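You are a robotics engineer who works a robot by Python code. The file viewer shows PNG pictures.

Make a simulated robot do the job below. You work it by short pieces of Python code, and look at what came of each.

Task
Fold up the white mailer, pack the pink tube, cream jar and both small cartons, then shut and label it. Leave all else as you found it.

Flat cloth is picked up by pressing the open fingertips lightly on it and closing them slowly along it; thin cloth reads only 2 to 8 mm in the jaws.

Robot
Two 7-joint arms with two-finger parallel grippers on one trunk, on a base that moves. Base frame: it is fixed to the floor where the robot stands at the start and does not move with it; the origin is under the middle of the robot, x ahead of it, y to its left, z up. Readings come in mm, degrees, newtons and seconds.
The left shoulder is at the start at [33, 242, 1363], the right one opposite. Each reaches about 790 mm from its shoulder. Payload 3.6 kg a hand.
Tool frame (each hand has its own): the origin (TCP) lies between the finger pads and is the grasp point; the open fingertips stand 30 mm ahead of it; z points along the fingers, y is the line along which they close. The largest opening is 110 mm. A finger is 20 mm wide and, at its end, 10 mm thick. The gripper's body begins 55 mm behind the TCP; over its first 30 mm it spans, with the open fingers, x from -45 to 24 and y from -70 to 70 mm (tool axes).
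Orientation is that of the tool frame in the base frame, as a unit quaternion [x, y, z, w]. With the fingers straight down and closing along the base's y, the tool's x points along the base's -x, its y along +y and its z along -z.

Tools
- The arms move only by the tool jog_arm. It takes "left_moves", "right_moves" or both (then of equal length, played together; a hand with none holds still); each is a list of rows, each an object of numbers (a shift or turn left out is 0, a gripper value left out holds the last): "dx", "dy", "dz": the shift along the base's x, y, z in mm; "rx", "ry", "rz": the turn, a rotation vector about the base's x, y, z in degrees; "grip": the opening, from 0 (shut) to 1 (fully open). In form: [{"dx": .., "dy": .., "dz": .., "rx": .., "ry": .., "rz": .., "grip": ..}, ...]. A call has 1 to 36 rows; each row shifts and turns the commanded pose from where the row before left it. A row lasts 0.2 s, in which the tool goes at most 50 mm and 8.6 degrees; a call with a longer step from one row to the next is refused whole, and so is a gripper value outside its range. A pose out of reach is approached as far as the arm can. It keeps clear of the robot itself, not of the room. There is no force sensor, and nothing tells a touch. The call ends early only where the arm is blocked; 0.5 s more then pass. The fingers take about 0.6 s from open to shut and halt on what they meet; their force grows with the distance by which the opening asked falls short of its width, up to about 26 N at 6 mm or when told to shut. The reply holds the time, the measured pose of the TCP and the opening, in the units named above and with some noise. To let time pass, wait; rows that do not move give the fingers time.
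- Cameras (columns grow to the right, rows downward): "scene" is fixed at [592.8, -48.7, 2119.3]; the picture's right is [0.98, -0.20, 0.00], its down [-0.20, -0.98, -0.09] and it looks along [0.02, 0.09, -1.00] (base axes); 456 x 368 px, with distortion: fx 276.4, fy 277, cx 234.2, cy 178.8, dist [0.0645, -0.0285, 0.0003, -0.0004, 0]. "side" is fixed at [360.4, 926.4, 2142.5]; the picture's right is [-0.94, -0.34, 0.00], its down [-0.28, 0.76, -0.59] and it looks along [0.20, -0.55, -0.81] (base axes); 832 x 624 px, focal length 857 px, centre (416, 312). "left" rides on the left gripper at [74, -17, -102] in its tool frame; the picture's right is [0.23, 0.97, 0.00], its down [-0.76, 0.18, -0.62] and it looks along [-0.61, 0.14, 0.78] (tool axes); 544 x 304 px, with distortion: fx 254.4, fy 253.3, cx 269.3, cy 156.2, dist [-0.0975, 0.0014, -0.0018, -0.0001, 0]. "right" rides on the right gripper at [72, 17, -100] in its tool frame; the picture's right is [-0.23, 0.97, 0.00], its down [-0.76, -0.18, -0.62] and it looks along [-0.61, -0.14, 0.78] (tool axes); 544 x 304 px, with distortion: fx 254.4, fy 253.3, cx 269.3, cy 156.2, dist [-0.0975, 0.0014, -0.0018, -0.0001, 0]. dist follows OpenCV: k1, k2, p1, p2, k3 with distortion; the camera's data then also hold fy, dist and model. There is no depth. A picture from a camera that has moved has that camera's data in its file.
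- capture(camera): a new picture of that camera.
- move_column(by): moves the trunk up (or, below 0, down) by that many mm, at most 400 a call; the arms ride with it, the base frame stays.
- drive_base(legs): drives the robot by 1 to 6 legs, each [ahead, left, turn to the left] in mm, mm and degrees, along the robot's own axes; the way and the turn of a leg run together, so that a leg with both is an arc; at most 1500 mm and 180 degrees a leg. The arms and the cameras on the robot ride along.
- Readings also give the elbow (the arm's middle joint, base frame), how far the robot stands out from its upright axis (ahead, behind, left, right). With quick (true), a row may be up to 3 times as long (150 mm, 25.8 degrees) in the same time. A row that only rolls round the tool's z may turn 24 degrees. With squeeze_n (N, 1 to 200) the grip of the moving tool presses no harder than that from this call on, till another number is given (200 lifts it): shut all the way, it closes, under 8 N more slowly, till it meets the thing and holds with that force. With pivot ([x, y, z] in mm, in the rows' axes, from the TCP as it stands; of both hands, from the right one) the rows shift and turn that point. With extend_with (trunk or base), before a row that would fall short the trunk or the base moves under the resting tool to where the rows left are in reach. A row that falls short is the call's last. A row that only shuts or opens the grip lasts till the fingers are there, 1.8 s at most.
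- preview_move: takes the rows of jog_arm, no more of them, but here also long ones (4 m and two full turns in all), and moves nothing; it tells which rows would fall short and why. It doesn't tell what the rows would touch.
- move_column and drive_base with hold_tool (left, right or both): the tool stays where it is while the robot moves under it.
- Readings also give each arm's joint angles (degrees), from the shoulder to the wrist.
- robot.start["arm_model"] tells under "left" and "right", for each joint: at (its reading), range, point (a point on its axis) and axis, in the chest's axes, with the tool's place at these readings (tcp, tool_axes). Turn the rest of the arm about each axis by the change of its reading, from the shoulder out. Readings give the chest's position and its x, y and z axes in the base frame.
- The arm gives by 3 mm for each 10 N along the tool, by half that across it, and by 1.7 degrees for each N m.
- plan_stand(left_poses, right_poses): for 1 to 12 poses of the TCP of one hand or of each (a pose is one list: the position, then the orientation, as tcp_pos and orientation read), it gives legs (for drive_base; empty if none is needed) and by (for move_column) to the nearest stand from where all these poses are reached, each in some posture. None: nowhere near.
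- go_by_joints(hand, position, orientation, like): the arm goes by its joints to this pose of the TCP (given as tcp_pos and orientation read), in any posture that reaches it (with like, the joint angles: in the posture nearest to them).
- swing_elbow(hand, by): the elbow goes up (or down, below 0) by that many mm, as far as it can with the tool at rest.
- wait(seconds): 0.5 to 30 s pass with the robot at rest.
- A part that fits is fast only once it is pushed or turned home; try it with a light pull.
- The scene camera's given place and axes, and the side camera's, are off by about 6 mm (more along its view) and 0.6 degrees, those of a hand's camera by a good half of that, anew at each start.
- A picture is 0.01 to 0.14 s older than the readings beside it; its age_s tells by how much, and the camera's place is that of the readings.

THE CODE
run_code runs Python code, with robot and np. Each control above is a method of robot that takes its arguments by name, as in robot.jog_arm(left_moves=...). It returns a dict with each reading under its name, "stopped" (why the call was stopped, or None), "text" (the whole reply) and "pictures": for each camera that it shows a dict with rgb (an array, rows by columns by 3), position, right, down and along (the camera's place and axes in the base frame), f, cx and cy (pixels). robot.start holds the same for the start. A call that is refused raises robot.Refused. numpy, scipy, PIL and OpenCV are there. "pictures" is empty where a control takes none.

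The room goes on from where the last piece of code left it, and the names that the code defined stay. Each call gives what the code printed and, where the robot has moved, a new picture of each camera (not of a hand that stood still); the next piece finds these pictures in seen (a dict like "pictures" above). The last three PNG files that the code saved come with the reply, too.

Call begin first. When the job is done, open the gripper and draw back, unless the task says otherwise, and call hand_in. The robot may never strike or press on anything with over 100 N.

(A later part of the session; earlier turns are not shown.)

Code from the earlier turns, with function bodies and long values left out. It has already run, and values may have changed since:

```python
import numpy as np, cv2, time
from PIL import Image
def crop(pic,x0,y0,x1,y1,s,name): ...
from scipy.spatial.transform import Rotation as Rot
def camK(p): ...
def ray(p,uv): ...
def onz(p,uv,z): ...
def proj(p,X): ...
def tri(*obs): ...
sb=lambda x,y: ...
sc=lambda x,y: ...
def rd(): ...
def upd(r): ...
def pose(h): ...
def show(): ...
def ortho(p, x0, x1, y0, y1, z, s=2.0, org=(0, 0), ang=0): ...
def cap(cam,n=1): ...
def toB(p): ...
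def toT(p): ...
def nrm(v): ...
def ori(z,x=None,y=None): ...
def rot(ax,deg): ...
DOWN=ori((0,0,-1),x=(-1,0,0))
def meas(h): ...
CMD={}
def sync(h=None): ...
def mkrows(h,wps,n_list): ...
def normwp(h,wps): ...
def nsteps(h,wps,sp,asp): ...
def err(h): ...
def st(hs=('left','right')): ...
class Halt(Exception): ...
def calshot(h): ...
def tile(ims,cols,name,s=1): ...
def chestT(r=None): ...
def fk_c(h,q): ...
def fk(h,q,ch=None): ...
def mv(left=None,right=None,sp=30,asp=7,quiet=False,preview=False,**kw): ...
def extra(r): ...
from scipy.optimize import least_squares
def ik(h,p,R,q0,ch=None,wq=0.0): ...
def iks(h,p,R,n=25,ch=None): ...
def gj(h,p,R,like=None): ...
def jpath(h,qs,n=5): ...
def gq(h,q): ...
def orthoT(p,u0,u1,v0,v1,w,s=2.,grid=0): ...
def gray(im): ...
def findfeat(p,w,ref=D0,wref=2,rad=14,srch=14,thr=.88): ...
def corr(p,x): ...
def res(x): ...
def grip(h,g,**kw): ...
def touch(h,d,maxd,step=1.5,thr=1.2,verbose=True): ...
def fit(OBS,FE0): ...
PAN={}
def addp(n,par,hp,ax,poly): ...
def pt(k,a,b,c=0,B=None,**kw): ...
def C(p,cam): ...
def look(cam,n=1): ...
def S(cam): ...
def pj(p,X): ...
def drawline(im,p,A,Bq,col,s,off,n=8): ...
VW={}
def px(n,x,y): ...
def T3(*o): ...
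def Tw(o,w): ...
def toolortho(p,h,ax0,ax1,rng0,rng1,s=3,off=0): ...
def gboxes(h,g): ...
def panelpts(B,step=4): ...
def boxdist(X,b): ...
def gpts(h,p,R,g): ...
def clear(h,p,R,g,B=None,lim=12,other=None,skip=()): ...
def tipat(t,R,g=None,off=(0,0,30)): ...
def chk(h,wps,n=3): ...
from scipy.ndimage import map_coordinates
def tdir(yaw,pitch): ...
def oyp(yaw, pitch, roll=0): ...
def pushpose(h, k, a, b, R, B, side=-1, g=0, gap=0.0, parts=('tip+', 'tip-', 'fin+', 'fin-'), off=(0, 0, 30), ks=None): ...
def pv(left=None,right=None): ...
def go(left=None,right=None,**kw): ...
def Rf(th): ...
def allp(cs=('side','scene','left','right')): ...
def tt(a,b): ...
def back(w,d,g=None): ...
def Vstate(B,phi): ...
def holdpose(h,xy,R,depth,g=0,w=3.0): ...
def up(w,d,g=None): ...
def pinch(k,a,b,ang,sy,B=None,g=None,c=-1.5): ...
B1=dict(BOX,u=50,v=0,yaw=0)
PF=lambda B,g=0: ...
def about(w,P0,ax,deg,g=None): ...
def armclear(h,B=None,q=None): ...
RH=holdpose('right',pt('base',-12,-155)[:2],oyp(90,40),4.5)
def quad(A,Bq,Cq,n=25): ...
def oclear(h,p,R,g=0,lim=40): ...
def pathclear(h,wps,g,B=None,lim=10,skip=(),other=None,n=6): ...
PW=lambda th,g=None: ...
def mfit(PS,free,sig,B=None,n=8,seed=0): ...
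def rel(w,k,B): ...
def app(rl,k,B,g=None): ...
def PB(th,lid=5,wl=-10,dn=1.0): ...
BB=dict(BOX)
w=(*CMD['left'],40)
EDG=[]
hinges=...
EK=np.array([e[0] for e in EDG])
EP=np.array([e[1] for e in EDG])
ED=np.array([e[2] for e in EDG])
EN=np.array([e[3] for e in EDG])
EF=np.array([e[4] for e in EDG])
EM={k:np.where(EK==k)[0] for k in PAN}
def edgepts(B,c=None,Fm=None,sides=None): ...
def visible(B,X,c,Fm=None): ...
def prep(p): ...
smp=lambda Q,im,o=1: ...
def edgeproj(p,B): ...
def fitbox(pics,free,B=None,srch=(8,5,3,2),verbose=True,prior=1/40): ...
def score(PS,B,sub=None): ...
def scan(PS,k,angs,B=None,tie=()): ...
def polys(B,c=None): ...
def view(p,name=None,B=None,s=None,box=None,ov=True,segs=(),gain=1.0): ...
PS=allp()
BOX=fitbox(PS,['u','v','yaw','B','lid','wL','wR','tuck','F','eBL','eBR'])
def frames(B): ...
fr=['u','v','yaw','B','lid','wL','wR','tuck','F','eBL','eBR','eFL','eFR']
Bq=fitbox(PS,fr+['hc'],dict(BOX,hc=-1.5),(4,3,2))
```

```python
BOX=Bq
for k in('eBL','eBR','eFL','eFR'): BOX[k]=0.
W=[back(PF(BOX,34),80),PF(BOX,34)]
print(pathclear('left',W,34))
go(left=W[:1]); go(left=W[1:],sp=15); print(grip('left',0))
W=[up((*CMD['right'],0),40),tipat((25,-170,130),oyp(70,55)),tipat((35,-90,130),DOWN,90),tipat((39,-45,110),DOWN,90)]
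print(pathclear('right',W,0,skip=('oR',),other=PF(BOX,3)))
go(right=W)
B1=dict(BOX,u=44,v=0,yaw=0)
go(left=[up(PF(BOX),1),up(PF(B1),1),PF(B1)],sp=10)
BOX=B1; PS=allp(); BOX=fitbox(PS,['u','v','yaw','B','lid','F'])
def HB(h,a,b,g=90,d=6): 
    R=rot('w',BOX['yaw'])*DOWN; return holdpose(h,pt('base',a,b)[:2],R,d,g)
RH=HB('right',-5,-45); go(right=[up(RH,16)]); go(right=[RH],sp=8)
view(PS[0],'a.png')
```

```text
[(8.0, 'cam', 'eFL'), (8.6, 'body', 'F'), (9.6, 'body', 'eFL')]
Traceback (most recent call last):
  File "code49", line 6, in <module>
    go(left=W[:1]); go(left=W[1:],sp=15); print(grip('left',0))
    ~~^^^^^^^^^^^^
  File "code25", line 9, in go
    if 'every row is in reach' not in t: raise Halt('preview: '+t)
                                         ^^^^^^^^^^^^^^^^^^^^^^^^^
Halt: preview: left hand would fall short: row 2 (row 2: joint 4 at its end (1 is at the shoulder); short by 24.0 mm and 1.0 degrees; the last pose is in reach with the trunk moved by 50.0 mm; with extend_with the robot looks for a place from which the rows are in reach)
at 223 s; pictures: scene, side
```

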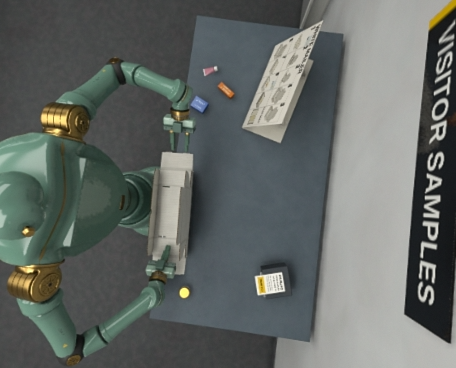

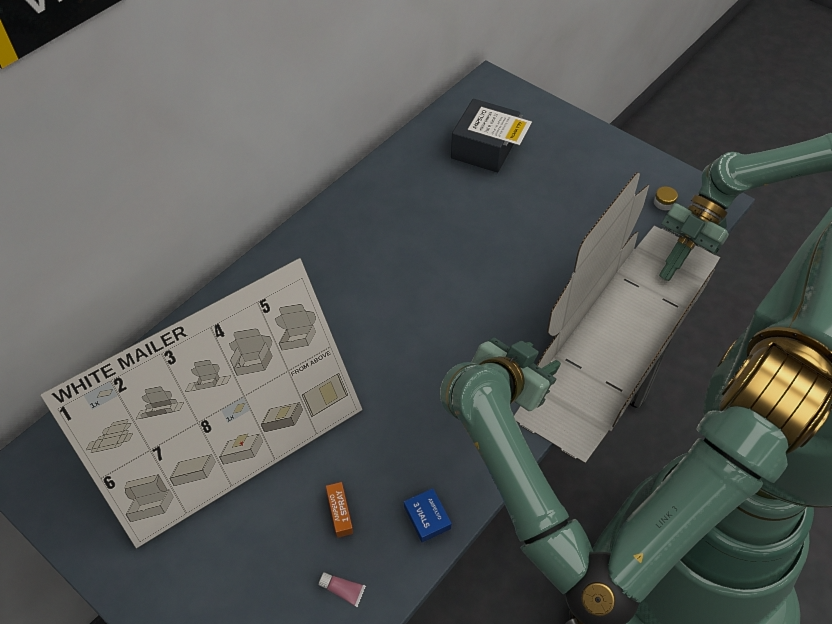

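```python
r=upd(robot.move_column(by=90,hold_tool='both')); print(extra(r)); st(); print(toT(r['chest position']))
sync('left')
PS=allp(); BOX=fitbox(PS,['u','v','yaw','B','lid','F'],srch=(4,2))
W=[back(PF(BOX,34),70),PF(BOX,34)]
print(pathclear('left',W,34))
go(left=W[:1]); go(left=W[1:],sp=15); print(grip('left',0))
W=[up((*CMD['right'],0),40),tipat((25,-170,130),oyp(70,55)),tipat((35,-90,130),DOWN,90),tipat((39,-45,110),DOWN,90)]
print(pathclear('right',W,0,skip=('oR',),other=PF(BOX,3)))
go(right=W)
B1=dict(BOX,u=44,v=0,yaw=0)
go(left=[up(PF(BOX),1),up(PF(B1),1),PF(B1)],sp=10)
BOX=B1; PS=allp(); BOX=fitbox(PS,['u','v','yaw','B','lid','F'])
def HB(h,a,b,g=90,d=6): 
    R=rot('w',BOX['yaw'])*DOWN; return holdpose(h,pt('base',a,b)[:2],R,d,g)
RH=HB('right',-5,-45); go(right=[up(RH,16)]); go(right=[RH],sp=8)
view(PS[0],'a.png')
```

```text
[]
left tcp [ 59.8 272.3 206.1] tip [ 59.9 247.7 188.8] err [-0.2 -2.3 -1.1] [ 0.2 -0.1  0.2] open 40.3 q [6, 44, -4, 105, 131, -105, -40] elb [-223.  471.  274.]
right tcp [  36.3 -176.5   30.6] tip [  36.1 -153.4   11.4] err [0.4 1.1 5.2] [0.3 0.1 0.4] open 0.0 q [18, 49, -52, 89, 120, -57, -75] elb [-181. -448.  289.]
[-283.1   14.3  500.9]
fit {'u': 29.4, 'v': -4.0, 'yaw': 4.4, 'B': (87.7, 85), 'lid': (1.2, 76), 'F': (88.4, 125)} med 0.27
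[(8.0, 'cam', 'eFL'), (8.6, 'body', 'F'), (9.6, 'body', 'eFL')]
left tcp [-60.3 102.7 112.3] tip [-58.   81.6  91.2] err [-0.5  0.6  2.5] [-0.1 -0.2  0. ] open 33.8 q [-17, 20, -17, 127, 79, -93, -34] elb [-341.  353.  216.]
left tcp [-54.7  55.1  62.4] tip [-52.4  33.9  41.3] err [-0.   2.2  2.1] [-0.2 -0.3 -0. ] open 33.8 q [-15, 11, -22, 115, 68, -86, -42] elb [-331.  306.  201.]
3.0
[(5.2, 'tip+', 'TABLE'), (5.2, 'tip-', 'TABLE')]
right tcp [ 39.3 -43.5 145.7] tip [ 39.3 -43.4 115.7] err [0.3 1.5 5.7] [0.1 0.  0.2] open 89.4 q [49, 23, -74, 111, 95, -124, 122] elb [ -35. -321.  304.]
left tcp [-34.9  64.7  62.2] tip [-34.3  43.4  41.1] err [0.5 1.5 1.9] [-0.2 -0.2 -0.1] open 2.9 q [-10, 13, -22, 112, 75, -90, -43] elb [-303.  316.  195.]
fit {'u': 42.0, 'v': 0.1, 'yaw': -0.1, 'B': (85.7, 101), 'lid': (0.2, 72), 'F': (88.7, 33)} med 0.25
right tcp [ 37.4 -43.7  48.6] tip [ 37.4 -43.5  18.6] err [0.5 1.2 5.6] [0.2 0.  0.3] open 89.4 q [39, 21, -74, 97, 75, -108, 105] elb [ -74. -309.  262.]
right tcp [ 38.7 -43.2  33.6] tip [ 38.7 -43.1   3.6] err [1.8 1.7 6.6] [0.1 0.  0.3] open 89.4 q [38, 20, -75, 95, 72, -105, 103] elb [ -80. -305.  258.]
at 237 s; pictures: scene, right, left, side, a.png
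```

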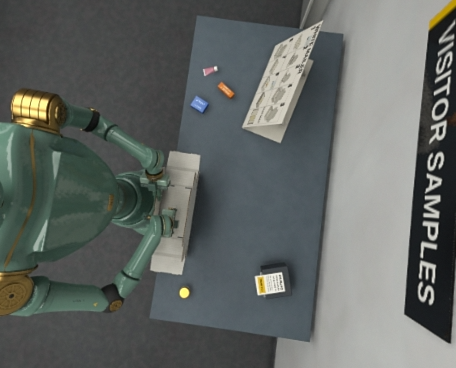

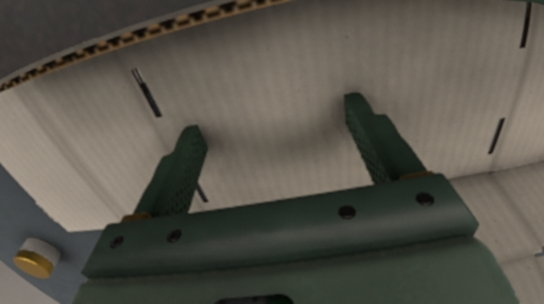

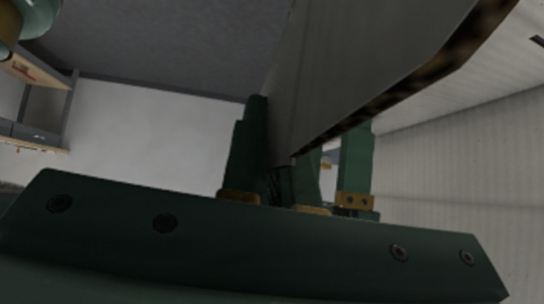

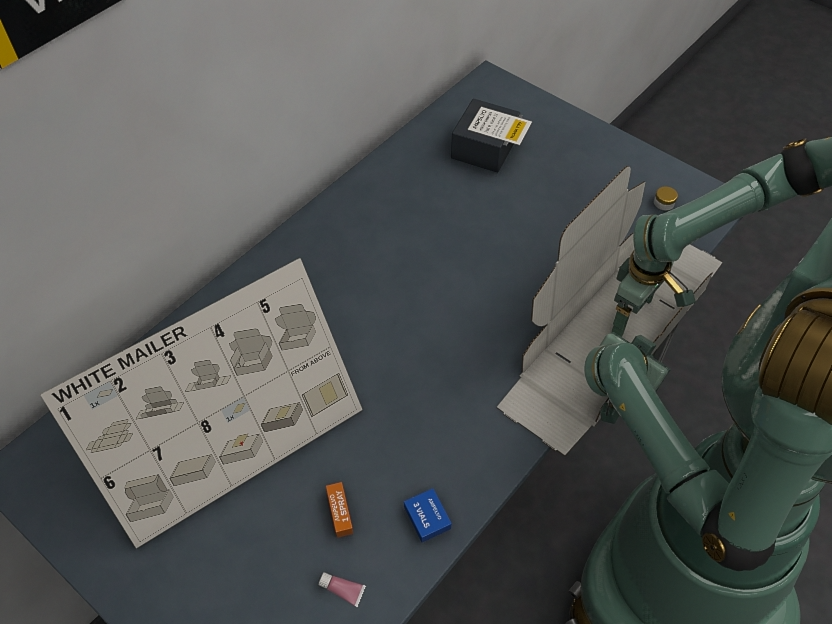

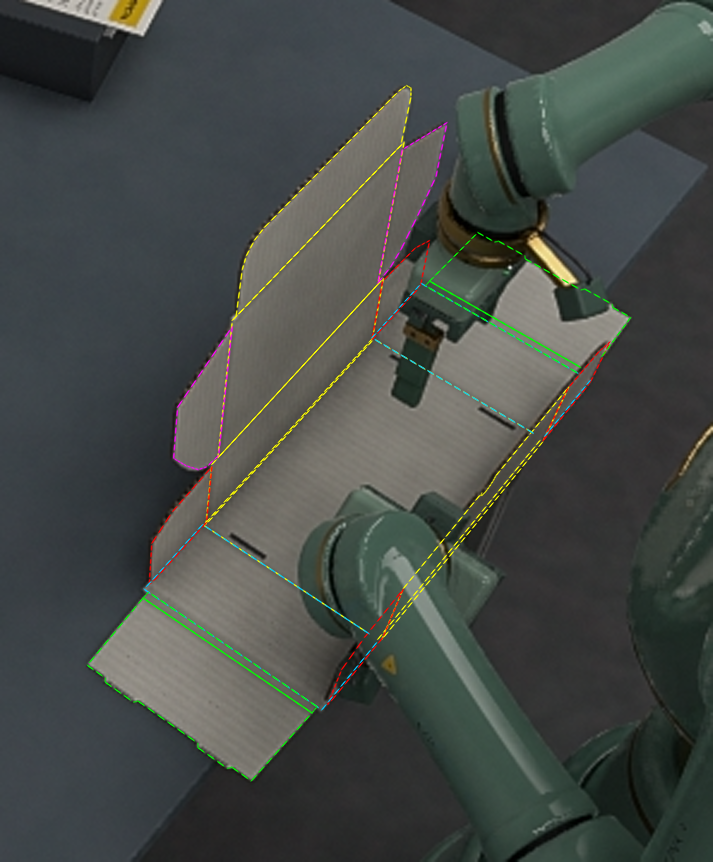

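```python
CMD['right']=(CMD['right'][0]+[0.5,1.2,5.6],CMD['right'][1]); go(right=[RH],sp=8)
grip('left',34); w=(*CMD['left'],34)
go(left=[back(w,70),tipat((20,230,130),oyp(-90,40),0)]); sync('left')
PS=allp(); BOX=fitbox(PS,['u','v','yaw','B','lid','F'])
def earpath(h,k,ths,B=None):
    B=B or BOX; s=1 if k[2]=='L' else -1; fb=1 if k[1]=='B' else -1; out={}
    for th in ths:
        if fb==1: R=oyp(-s*float(np.interp(th,[0,50,130],[112,100,72]))+B['yaw'],35)
        else: R=oyp(-s*float(np.interp(th,[0,50,130],[62,76,100]))+B['yaw'],float(np.interp(th,[0,130],[38,42])))
        out[th]=pushpose(h,k,fb*(77.2+38),s*(115.3+56),R,dict(B,**{k:th}))
    return out
ths=[-12,0,15,30,45,60,75,90,105,120,132]
EP_=earpath('left','eBL',ths)
for t in ths: print(t,(EP_[t][0]+EP_[t][1].apply([0,0,30])).round(),[c for c in clear('left',*EP_[t],dict(BOX,eBL=t),12,other=RH) if c[2]!='eBL' or c[1][:3] not in('tip','fin')],oclear('left',*EP_[t]))
W=[back(EP_[-12],55),EP_[-12]]
print(pathclear('left',W,0)); print(pv(left=W+[EP_[t] for t in ths]))
```

```text
right tcp [ 38.6 -43.2  33.4] tip [ 38.8 -43.2   3.4] err [1.7 1.7 6.4] [ 0.  -0.2  0.3] open 89.3 q [38, 20, -75, 95, 72, -105, 102] elb [ -76. -308.  261.]
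left tcp [ 21.6 255.1 150.6] tip [ 21.7 232.  131.4] err [1.6 2.1 1.3] [-0.2 -0.3 -0.1] open 0.0 q [-4, 40, -3, 109, 119, -100, -45] elb [-262.  452.  263.]
fit {'u': 41.6, 'v': 0.6, 'yaw': -0.1, 'B': (85.1, 98), 'lid': (0.6, 85), 'F': (89.3, 117)} med 0.28
-12 [147. 168.  38.] [] []
0 [136. 172.  39.] [] []
15 [121. 173.  40.] [] []
30 [106. 171.  41.] [] []
45 [ 91. 164.  43.] [] []
60 [ 80. 154.  44.] [] []
75 [ 71. 140.  44.] [] []
90 [ 66. 124.  45.] [] []
105 [ 66. 109.  45.] [] []
120 [69. 96. 45.] [] []
132 [74. 86. 44.] [] []
[]
every row is in reach
at 240 s; pictures: scene, left, side
```

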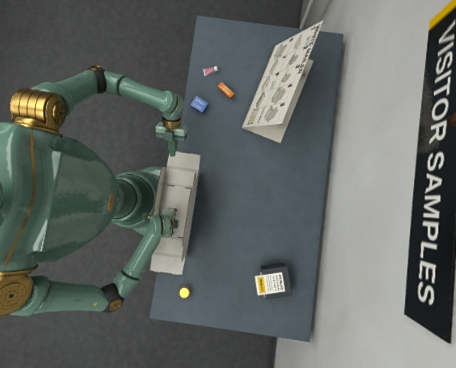

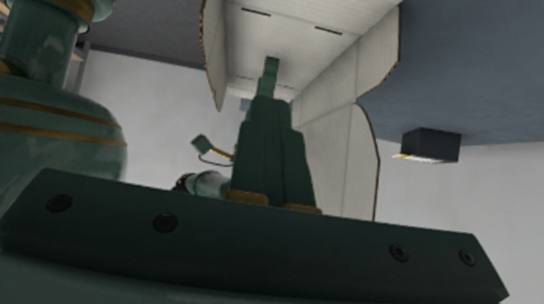

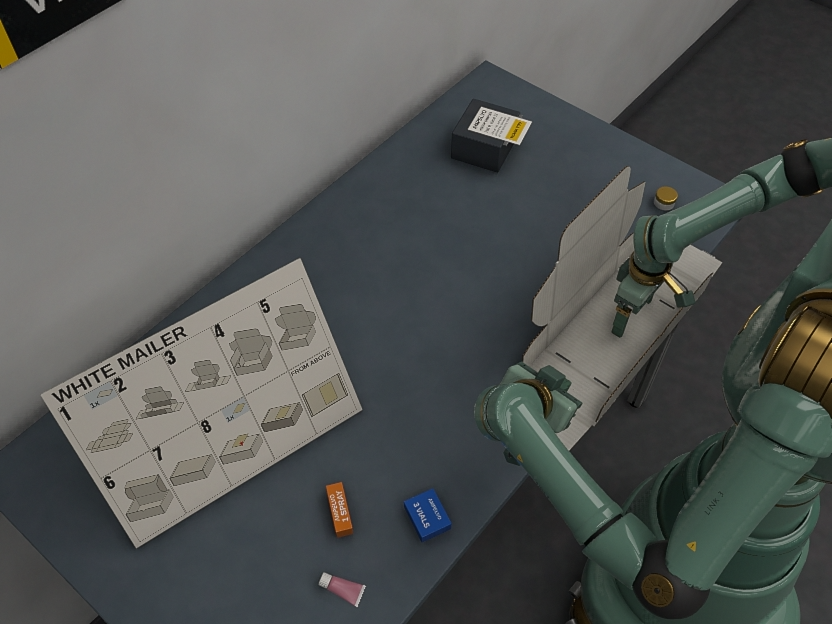

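```python
go(left=W); go(left=[EP_[t] for t in ths[1:]],sp=12,asp=5); st(['right'])
PS=allp(); BOX['eBL']=scan(PS,'eBL',np.arange(90,150,2)); BOX=fitbox(PS,['u','v','yaw','B','lid','eBL'],srch=(5,3,2)); view(PS[2],'a.png')
w=EP_[132]; go(left=[EP_[120],EP_[105],EP_[90],back(EP_[90],45)],sp=12,asp=5)
PS=allp(); BOX['eBL']=scan(PS,'eBL',np.arange(50,120,2)); BOX=fitbox(PS,['u','v','yaw','B','lid','eBL'],srch=(5,3,2)); view(PS[2],'b.png'); view(PS[0],'c.png')
```

```text
left tcp [154.8 190.9  55.1] tip [145.4 168.2  38. ] err [-1.7  0.5  0. ] [-0.   0.3  0. ] open 0.0 q [43, 14, -24, 31, 116, -117, -80] elb [-44. 318. 291.]
left tcp [ 65.  109.1  60.8] tip [72.7 85.7 43.7] err [-1.5 -0.1 -0.5] [-0.2 -0.1  0.2] open 0.0 q [-3, 14, -13, 98, 84, -76, -49] elb [-262.  322.  195.]
right tcp [ 38.6 -43.2  33.4] tip [ 38.8 -43.2   3.4] err [1.7 1.7 6.4] [-0.1 -0.2  0.3] open 89.3 q [38, 20, -75, 95, 72, -105, 103] elb [ -77. -307.  259.]
fit {'u': 41.7, 'v': -0.3, 'yaw': -0.1, 'B': (88.5, 58), 'lid': (-4.7, 31), 'eBL': (132.3, 28)} med 0.3
left tcp [ 61.3 185.8  87.4] tip [ 62.9 161.3  70.1] err [-1.   0.1 -0.4] [ 0.1  0.1 -0.1] open 0.0 q [4, 27, -12, 95, 108, -92, -53] elb [-234.  391.  222.]
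fit {'u': 41.8, 'v': 0.3, 'yaw': -0.1, 'B': (85.6, 60), 'lid': (0.4, 67), 'eBL': (85.6, 37)} med 0.29
at 249 s; pictures: scene, left, side, a.png, b.png, c.png
```

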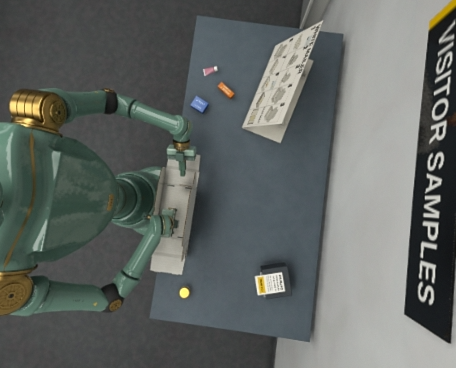

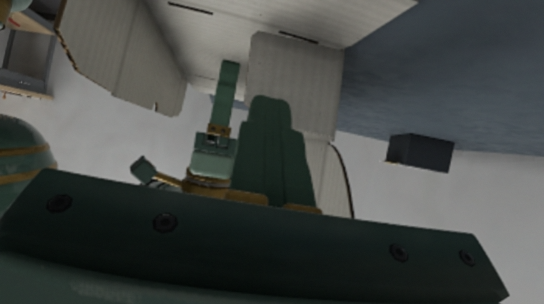

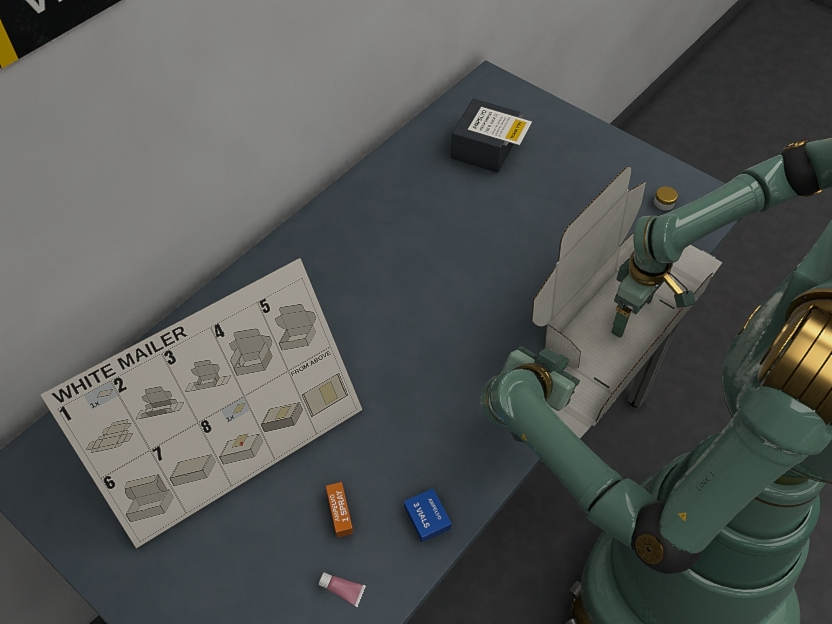

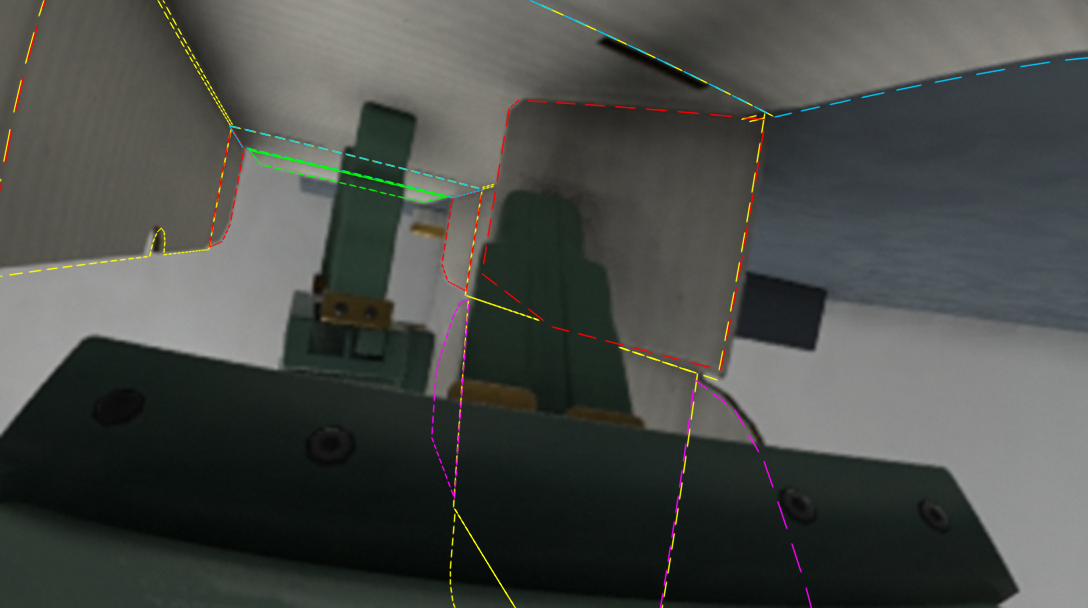

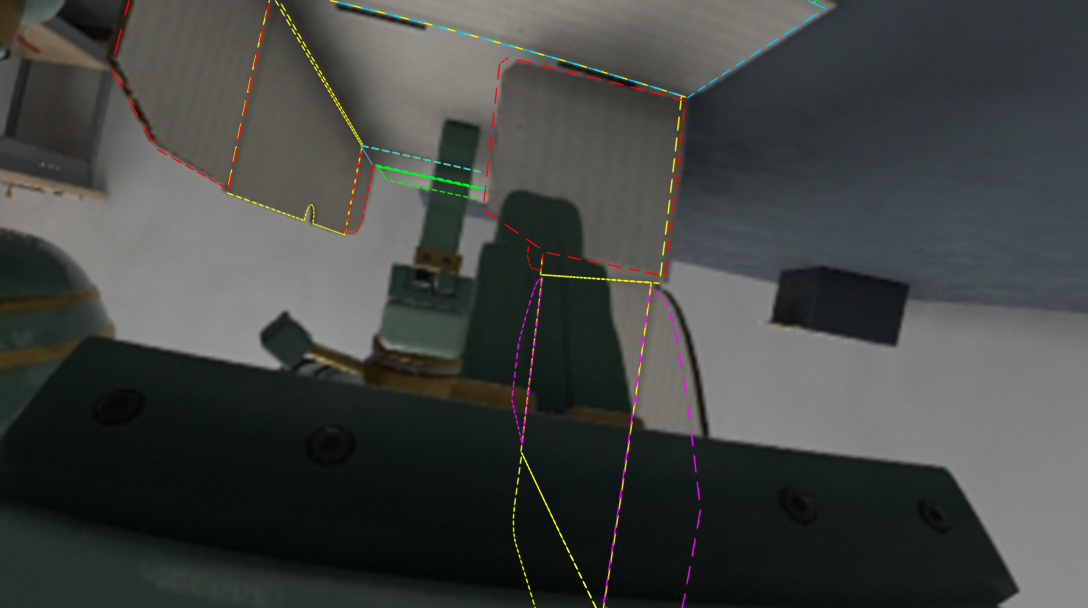

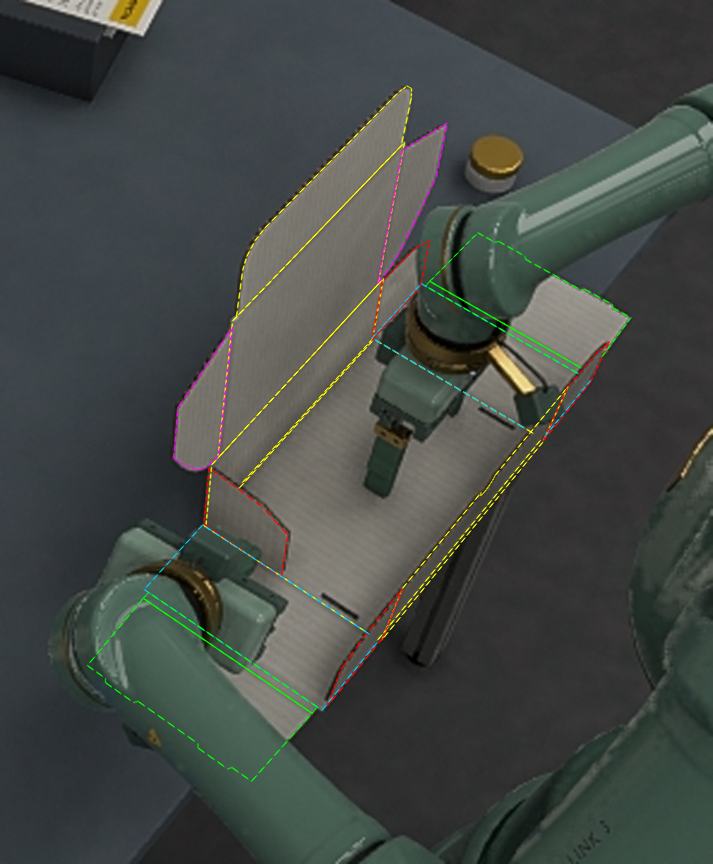

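```python
def doear(h,k,via,top=133,other=None,run=True):
    global BOX,PS
    ths=[-12,0,15,30,45,60,75,90,105,120,top]; E=earpath(h,k,ths); bad=[]
    for t in ths: bad+=[(t,)+c for c in clear(h,*E[t],dict(BOX,**{k:t}),6,other=other) if c[2]!=k or c[1][:3] not in('tip','fin')]+[(t,)+c for c in oclear(h,*E[t],lim=15)]
    W=via+[back(E[-12],50),E[-12]]; pc=pathclear(h,W,0,lim=6,other=other); t_=pv(**{h:W+[E[t] for t in ths]})
    print(bad,pc,t_)
    if bad or pc or 'every' not in t_ or not run: return False
    go(**{h:W}); go(**{h:[E[t] for t in ths[1:]]},sp=12,asp=5)
    go(**{h:[E[120],E[105],E[90],back(E[90],45)]},sp=12,asp=5)
    PS=allp(); BOX[k]=scan(PS,k,np.arange(60,110,2)); BOX=fitbox(PS,['u','v','yaw','B','lid','F',k],srch=(5,3,2)); return True
if doear('left','eFL',[tipat((10,215,75),oyp(-80,38))],other=RH): view(PS[2],'b.png'); view(PS[0],'c.png')
```

```text
[] [] every row is in reach
left tcp [-72.1 188.7  58.9] tip [-61.1 167.8  40.4] err [-1.3 -0.1  0.6] [-0.  -0.   0.1] open 0.0 q [-34, 15, 3, 119, 84, -71, -56] elb [-422.  335.  242.]
left tcp [ 16.7 108.7  61.2] tip [12.7 86.8 41.1] err [-1.   0.3  0.4] [ 0.1  0.  -0. ] open 0.0 q [5, 20, -22, 98, 96, -98, -50] elb [-229.  351.  206.]
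left tcp [ 17.5 181.1  89.6] tip [ 18.  158.3  70.1] err [-1.1  0.1 -0.2] [-0.2  0.1 -0.4] open 0.0 q [-3, 28, -12, 106, 101, -93, -47] elb [-266.  396.  225.]
fit {'u': 41.8, 'v': 0.2, 'yaw': -0.1, 'B': (85.4, 72), 'lid': (0.6, 77), 'F': (86.8, 74), 'eFL': (86.8, 30)} med 0.27
at 257 s; pictures: scene, left, side, b.png, c.png
```

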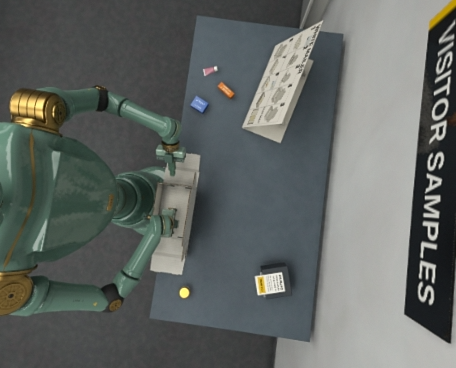

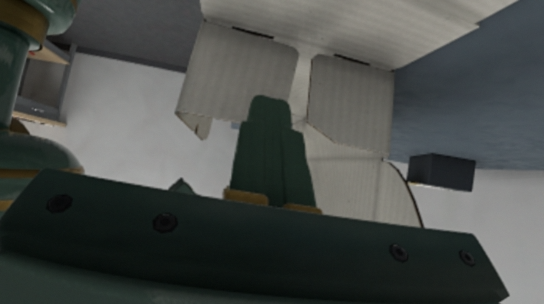

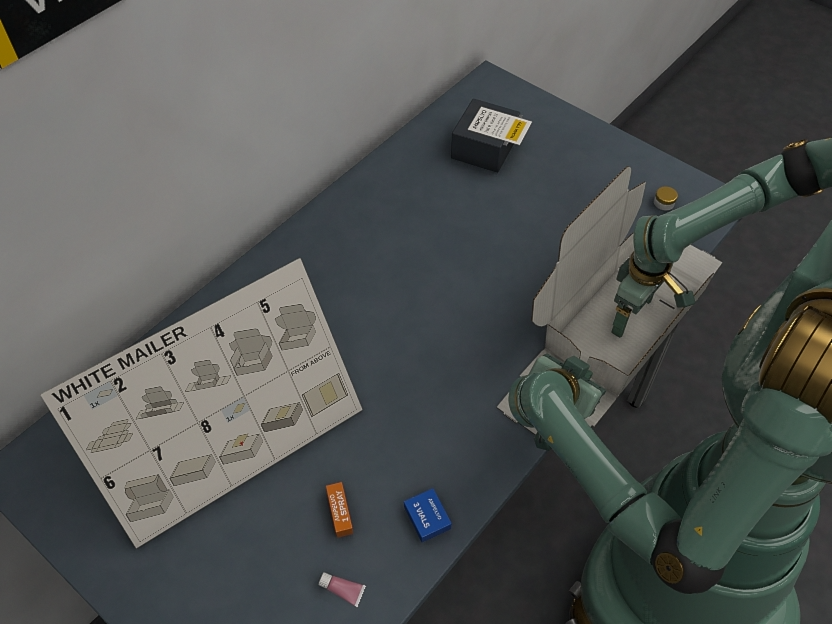

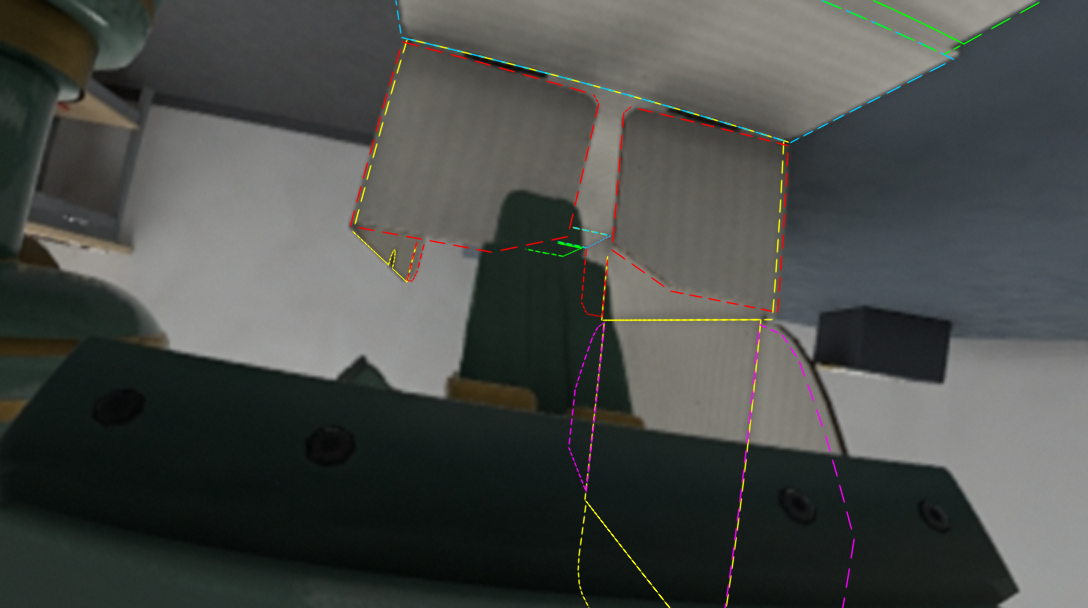

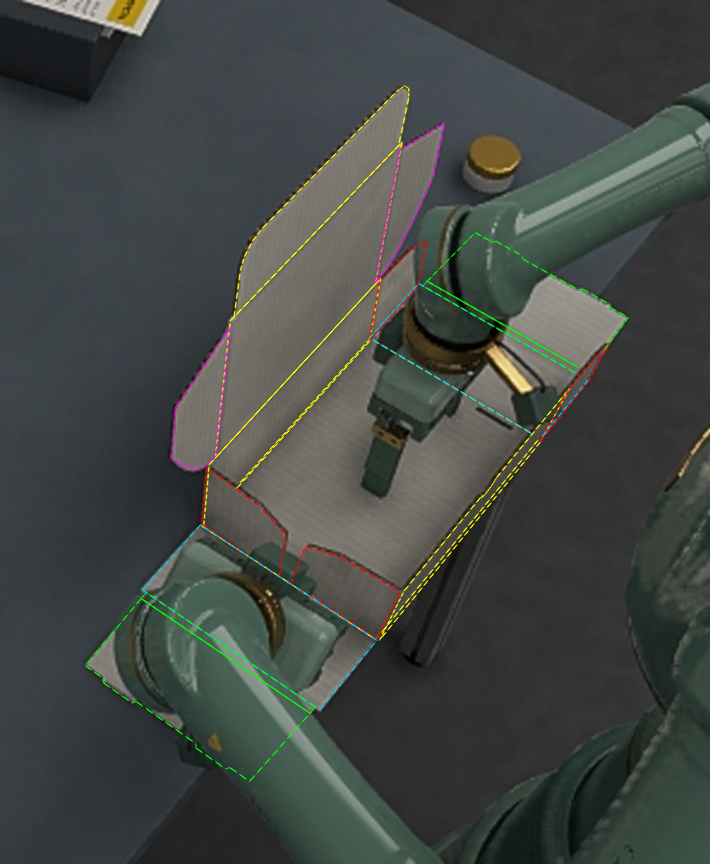

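```python
W=[up(RH,120),tipat((35,-130,135),DOWN,0),tipat((25,-235,120),oyp(80,45),0)]
print(pathclear('right',W,90,skip=('base',),lim=8)); go(right=W)
W=[tipat((18,190,130),oyp(-80,45),0),tipat((35,100,135),DOWN,90),up(HB('left',-5,45),110),up(HB('left',-5,45),20)]
print(pathclear('left',W,0,lim=8)); go(left=W)
PS=allp(); BOX=fitbox(PS,['u','v','yaw','B','lid','F'],srch=(5,3,2))
LH=HB('left',-5,45); go(left=[LH],sp=8)
if doear('right','eBR',[],other=LH): view(PS[3],'b.png'); view(PS[0],'c.png')
```

```text
[]
right tcp [  21.1 -254.9  142.2] tip [  24.7 -233.9  121.1] err [-0.2  1.   1. ] [ 0.2 -0.   0.2] open 0.0 q [12, 75, -45, 113, 121, -47, -62] elb [-222. -524.  408.]
[]
left tcp [35.9 44.7 46.9] tip [35.9 44.7 16.9] err [-0.9 -0.5 -0.1] [ 0.   0.  -0.1] open 90.2 q [31, 12, -65, 94, 70, -117, 103] elb [-107.  294.  235.]
fit {'u': 42.0, 'v': -0.4, 'yaw': -0.1, 'B': (85.3, 64), 'lid': (0.9, 59), 'F': (87.6, 75)} med 0.22
left tcp [36.7 44.3 33.4] tip [36.8 44.3  3.4] err [-0.4 -0.3  6.4] [ 0.  -0.1 -0.1] open 90.2 q [30, 12, -65, 91, 67, -113, 100] elb [-108.  293.  235.]
[(-12, 10, 'cam', 'jar'), (0, -2, 'cam', 'jar'), (15, -4, 'cam', 'jar'), (30, -3, 'cam', 'jar'), (45, -3, 'cam', 'jar')] [(10, 'cam', 'jar')] every row is in reach
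at 267 s; pictures: scene, right, left, side
```

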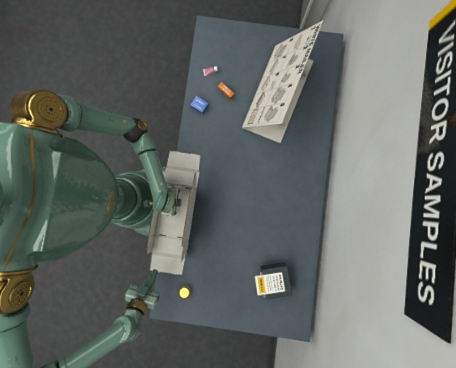

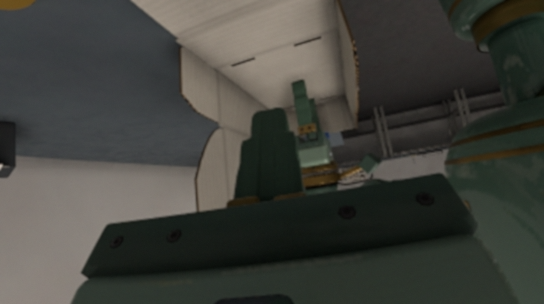

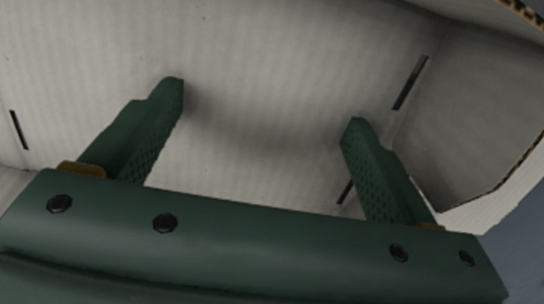

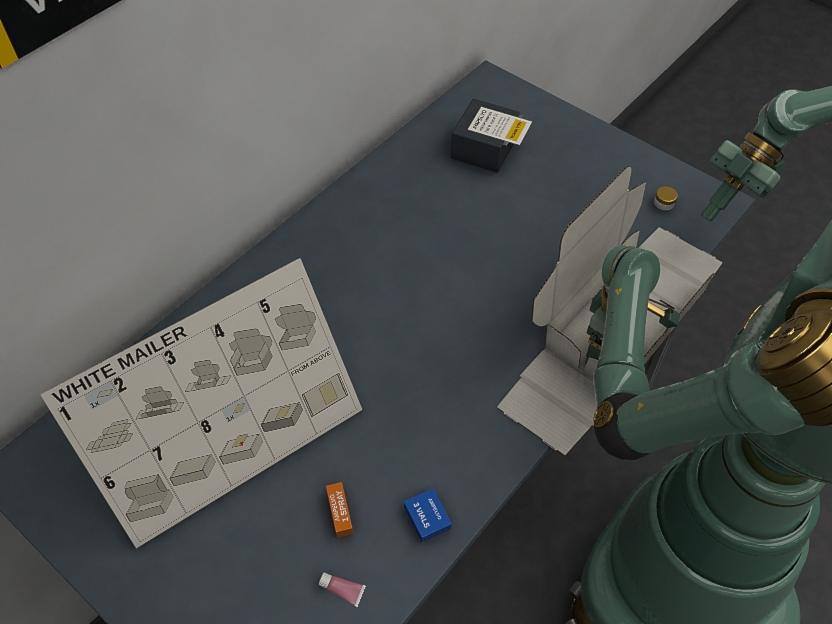

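```python
def earpath(h,k,ths,B=None):
    B=B or BOX; s=1 if k[2]=='L' else -1; fb=1 if k[1]=='B' else -1; out={}
    for th in ths:
        if fb==1: R=oyp(-s*float(np.interp(th,[0,50,130],[112,98,72]))+B['yaw'],float(np.interp(th,[0,50,100],[47,45,36])))
        else: R=oyp(-s*float(np.interp(th,[0,50,130],[62,76,100]))+B['yaw'],float(np.interp(th,[0,130],[38,42])))
        out[th]=pushpose(h,k,fb*(77.2+38),s*(115.3+56),R,dict(B,**{k:th}))
    return out
_doear=doear
if doear('right','eBR',[],other=LH,run=False) is False: pass
E=earpath('right','eBR',[90]); print(oclear('right',*back(E[90],45)))
```

```text
[] [] every row is in reach
[]
at 267 s; pictures: scene, side
```

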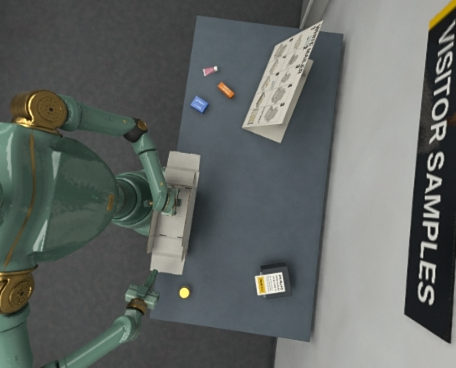

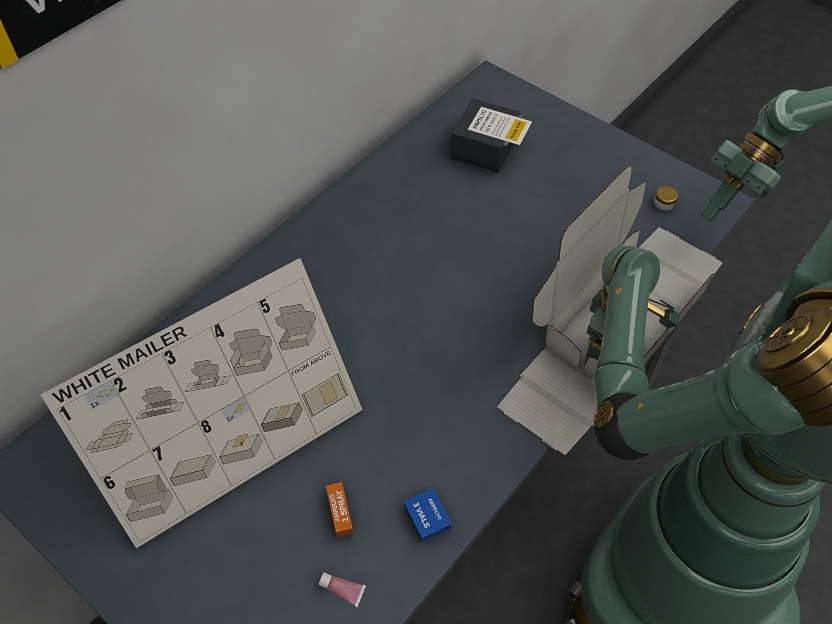

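```python
if doear('right','eBR',[],other=LH):
    view(PS[3],'a.png')
    if doear('right','eFR',[tipat((10,-215,80),oyp(80,40))],other=LH): view(PS[3],'b.png'); view(PS[0],'c.png')
```

```text
[] [] every row is in reach
right tcp [ 155.4 -186.2   60.2] tip [ 147.5 -167.3   38.3] err [0.7 0.6 0.3] [-0.   0.2  0.3] open 0.0 q [44, 30, -54, 54, 126, -96, -77] elb [ -59. -360.  304.]
right tcp [  66.2 -108.9   60.7] tip [ 73.5 -85.7  43.1] err [-0.4 -0.3 -0.9] [ 0.  -0.1  0.4] open 0.0 q [13, 43, -47, 99, 94, -40, -49] elb [-197. -426.  269.]
right tcp [  60.5 -183.4   90.4] tip [  62.6 -159.8   72. ] err [-0.7  0.2 -0.2] [ 0.1 -0.1  0.1] open 0.0 q [15, 52, -43, 97, 119, -58, -65] elb [-188. -465.  308.]
fit {'u': 42.3, 'v': -0.7, 'yaw': -0.1, 'B': (85.3, 32), 'lid': (2.0, 53), 'F': (86.3, 98), 'eBR': (96.6, 30)} med 0.2
[] [] every row is in reach
right tcp [ -74.2 -188.8   57.1] tip [ -63.1 -167.7   38.8] err [-0.7 -0.1  0.2] [ 0.4 -0.2  0.4] open 0.0 q [9, 70, -74, 117, 109, 5, -81] elb [-236. -510.  368.]
right tcp [  15.6 -109.8   62. ] tip [ 11.6 -87.7  42.1] err [ 0.2 -1.3 -1.4] [0.4 0.2 0.3] open 0.0 q [36, 49, -77, 98, 115, -49, -66] elb [-127. -445.  320.]
right tcp [  15.7 -181.    91.4] tip [  16.4 -158.2   71.8] err [-0.6  0.5 -1.3] [0.1 0.  0.4] open 0.0 q [32, 63, -72, 106, 121, -41, -70] elb [-170. -495.  365.]
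fit {'u': 42.3, 'v': -0.9, 'yaw': -0.0, 'B': (85.7, 38), 'lid': (1.4, 58), 'F': (85.9, 63), 'eFR': (92.2, 40)} med 0.2
at 285 s; pictures: scene, right, side, a.png, b.png, c.png
```

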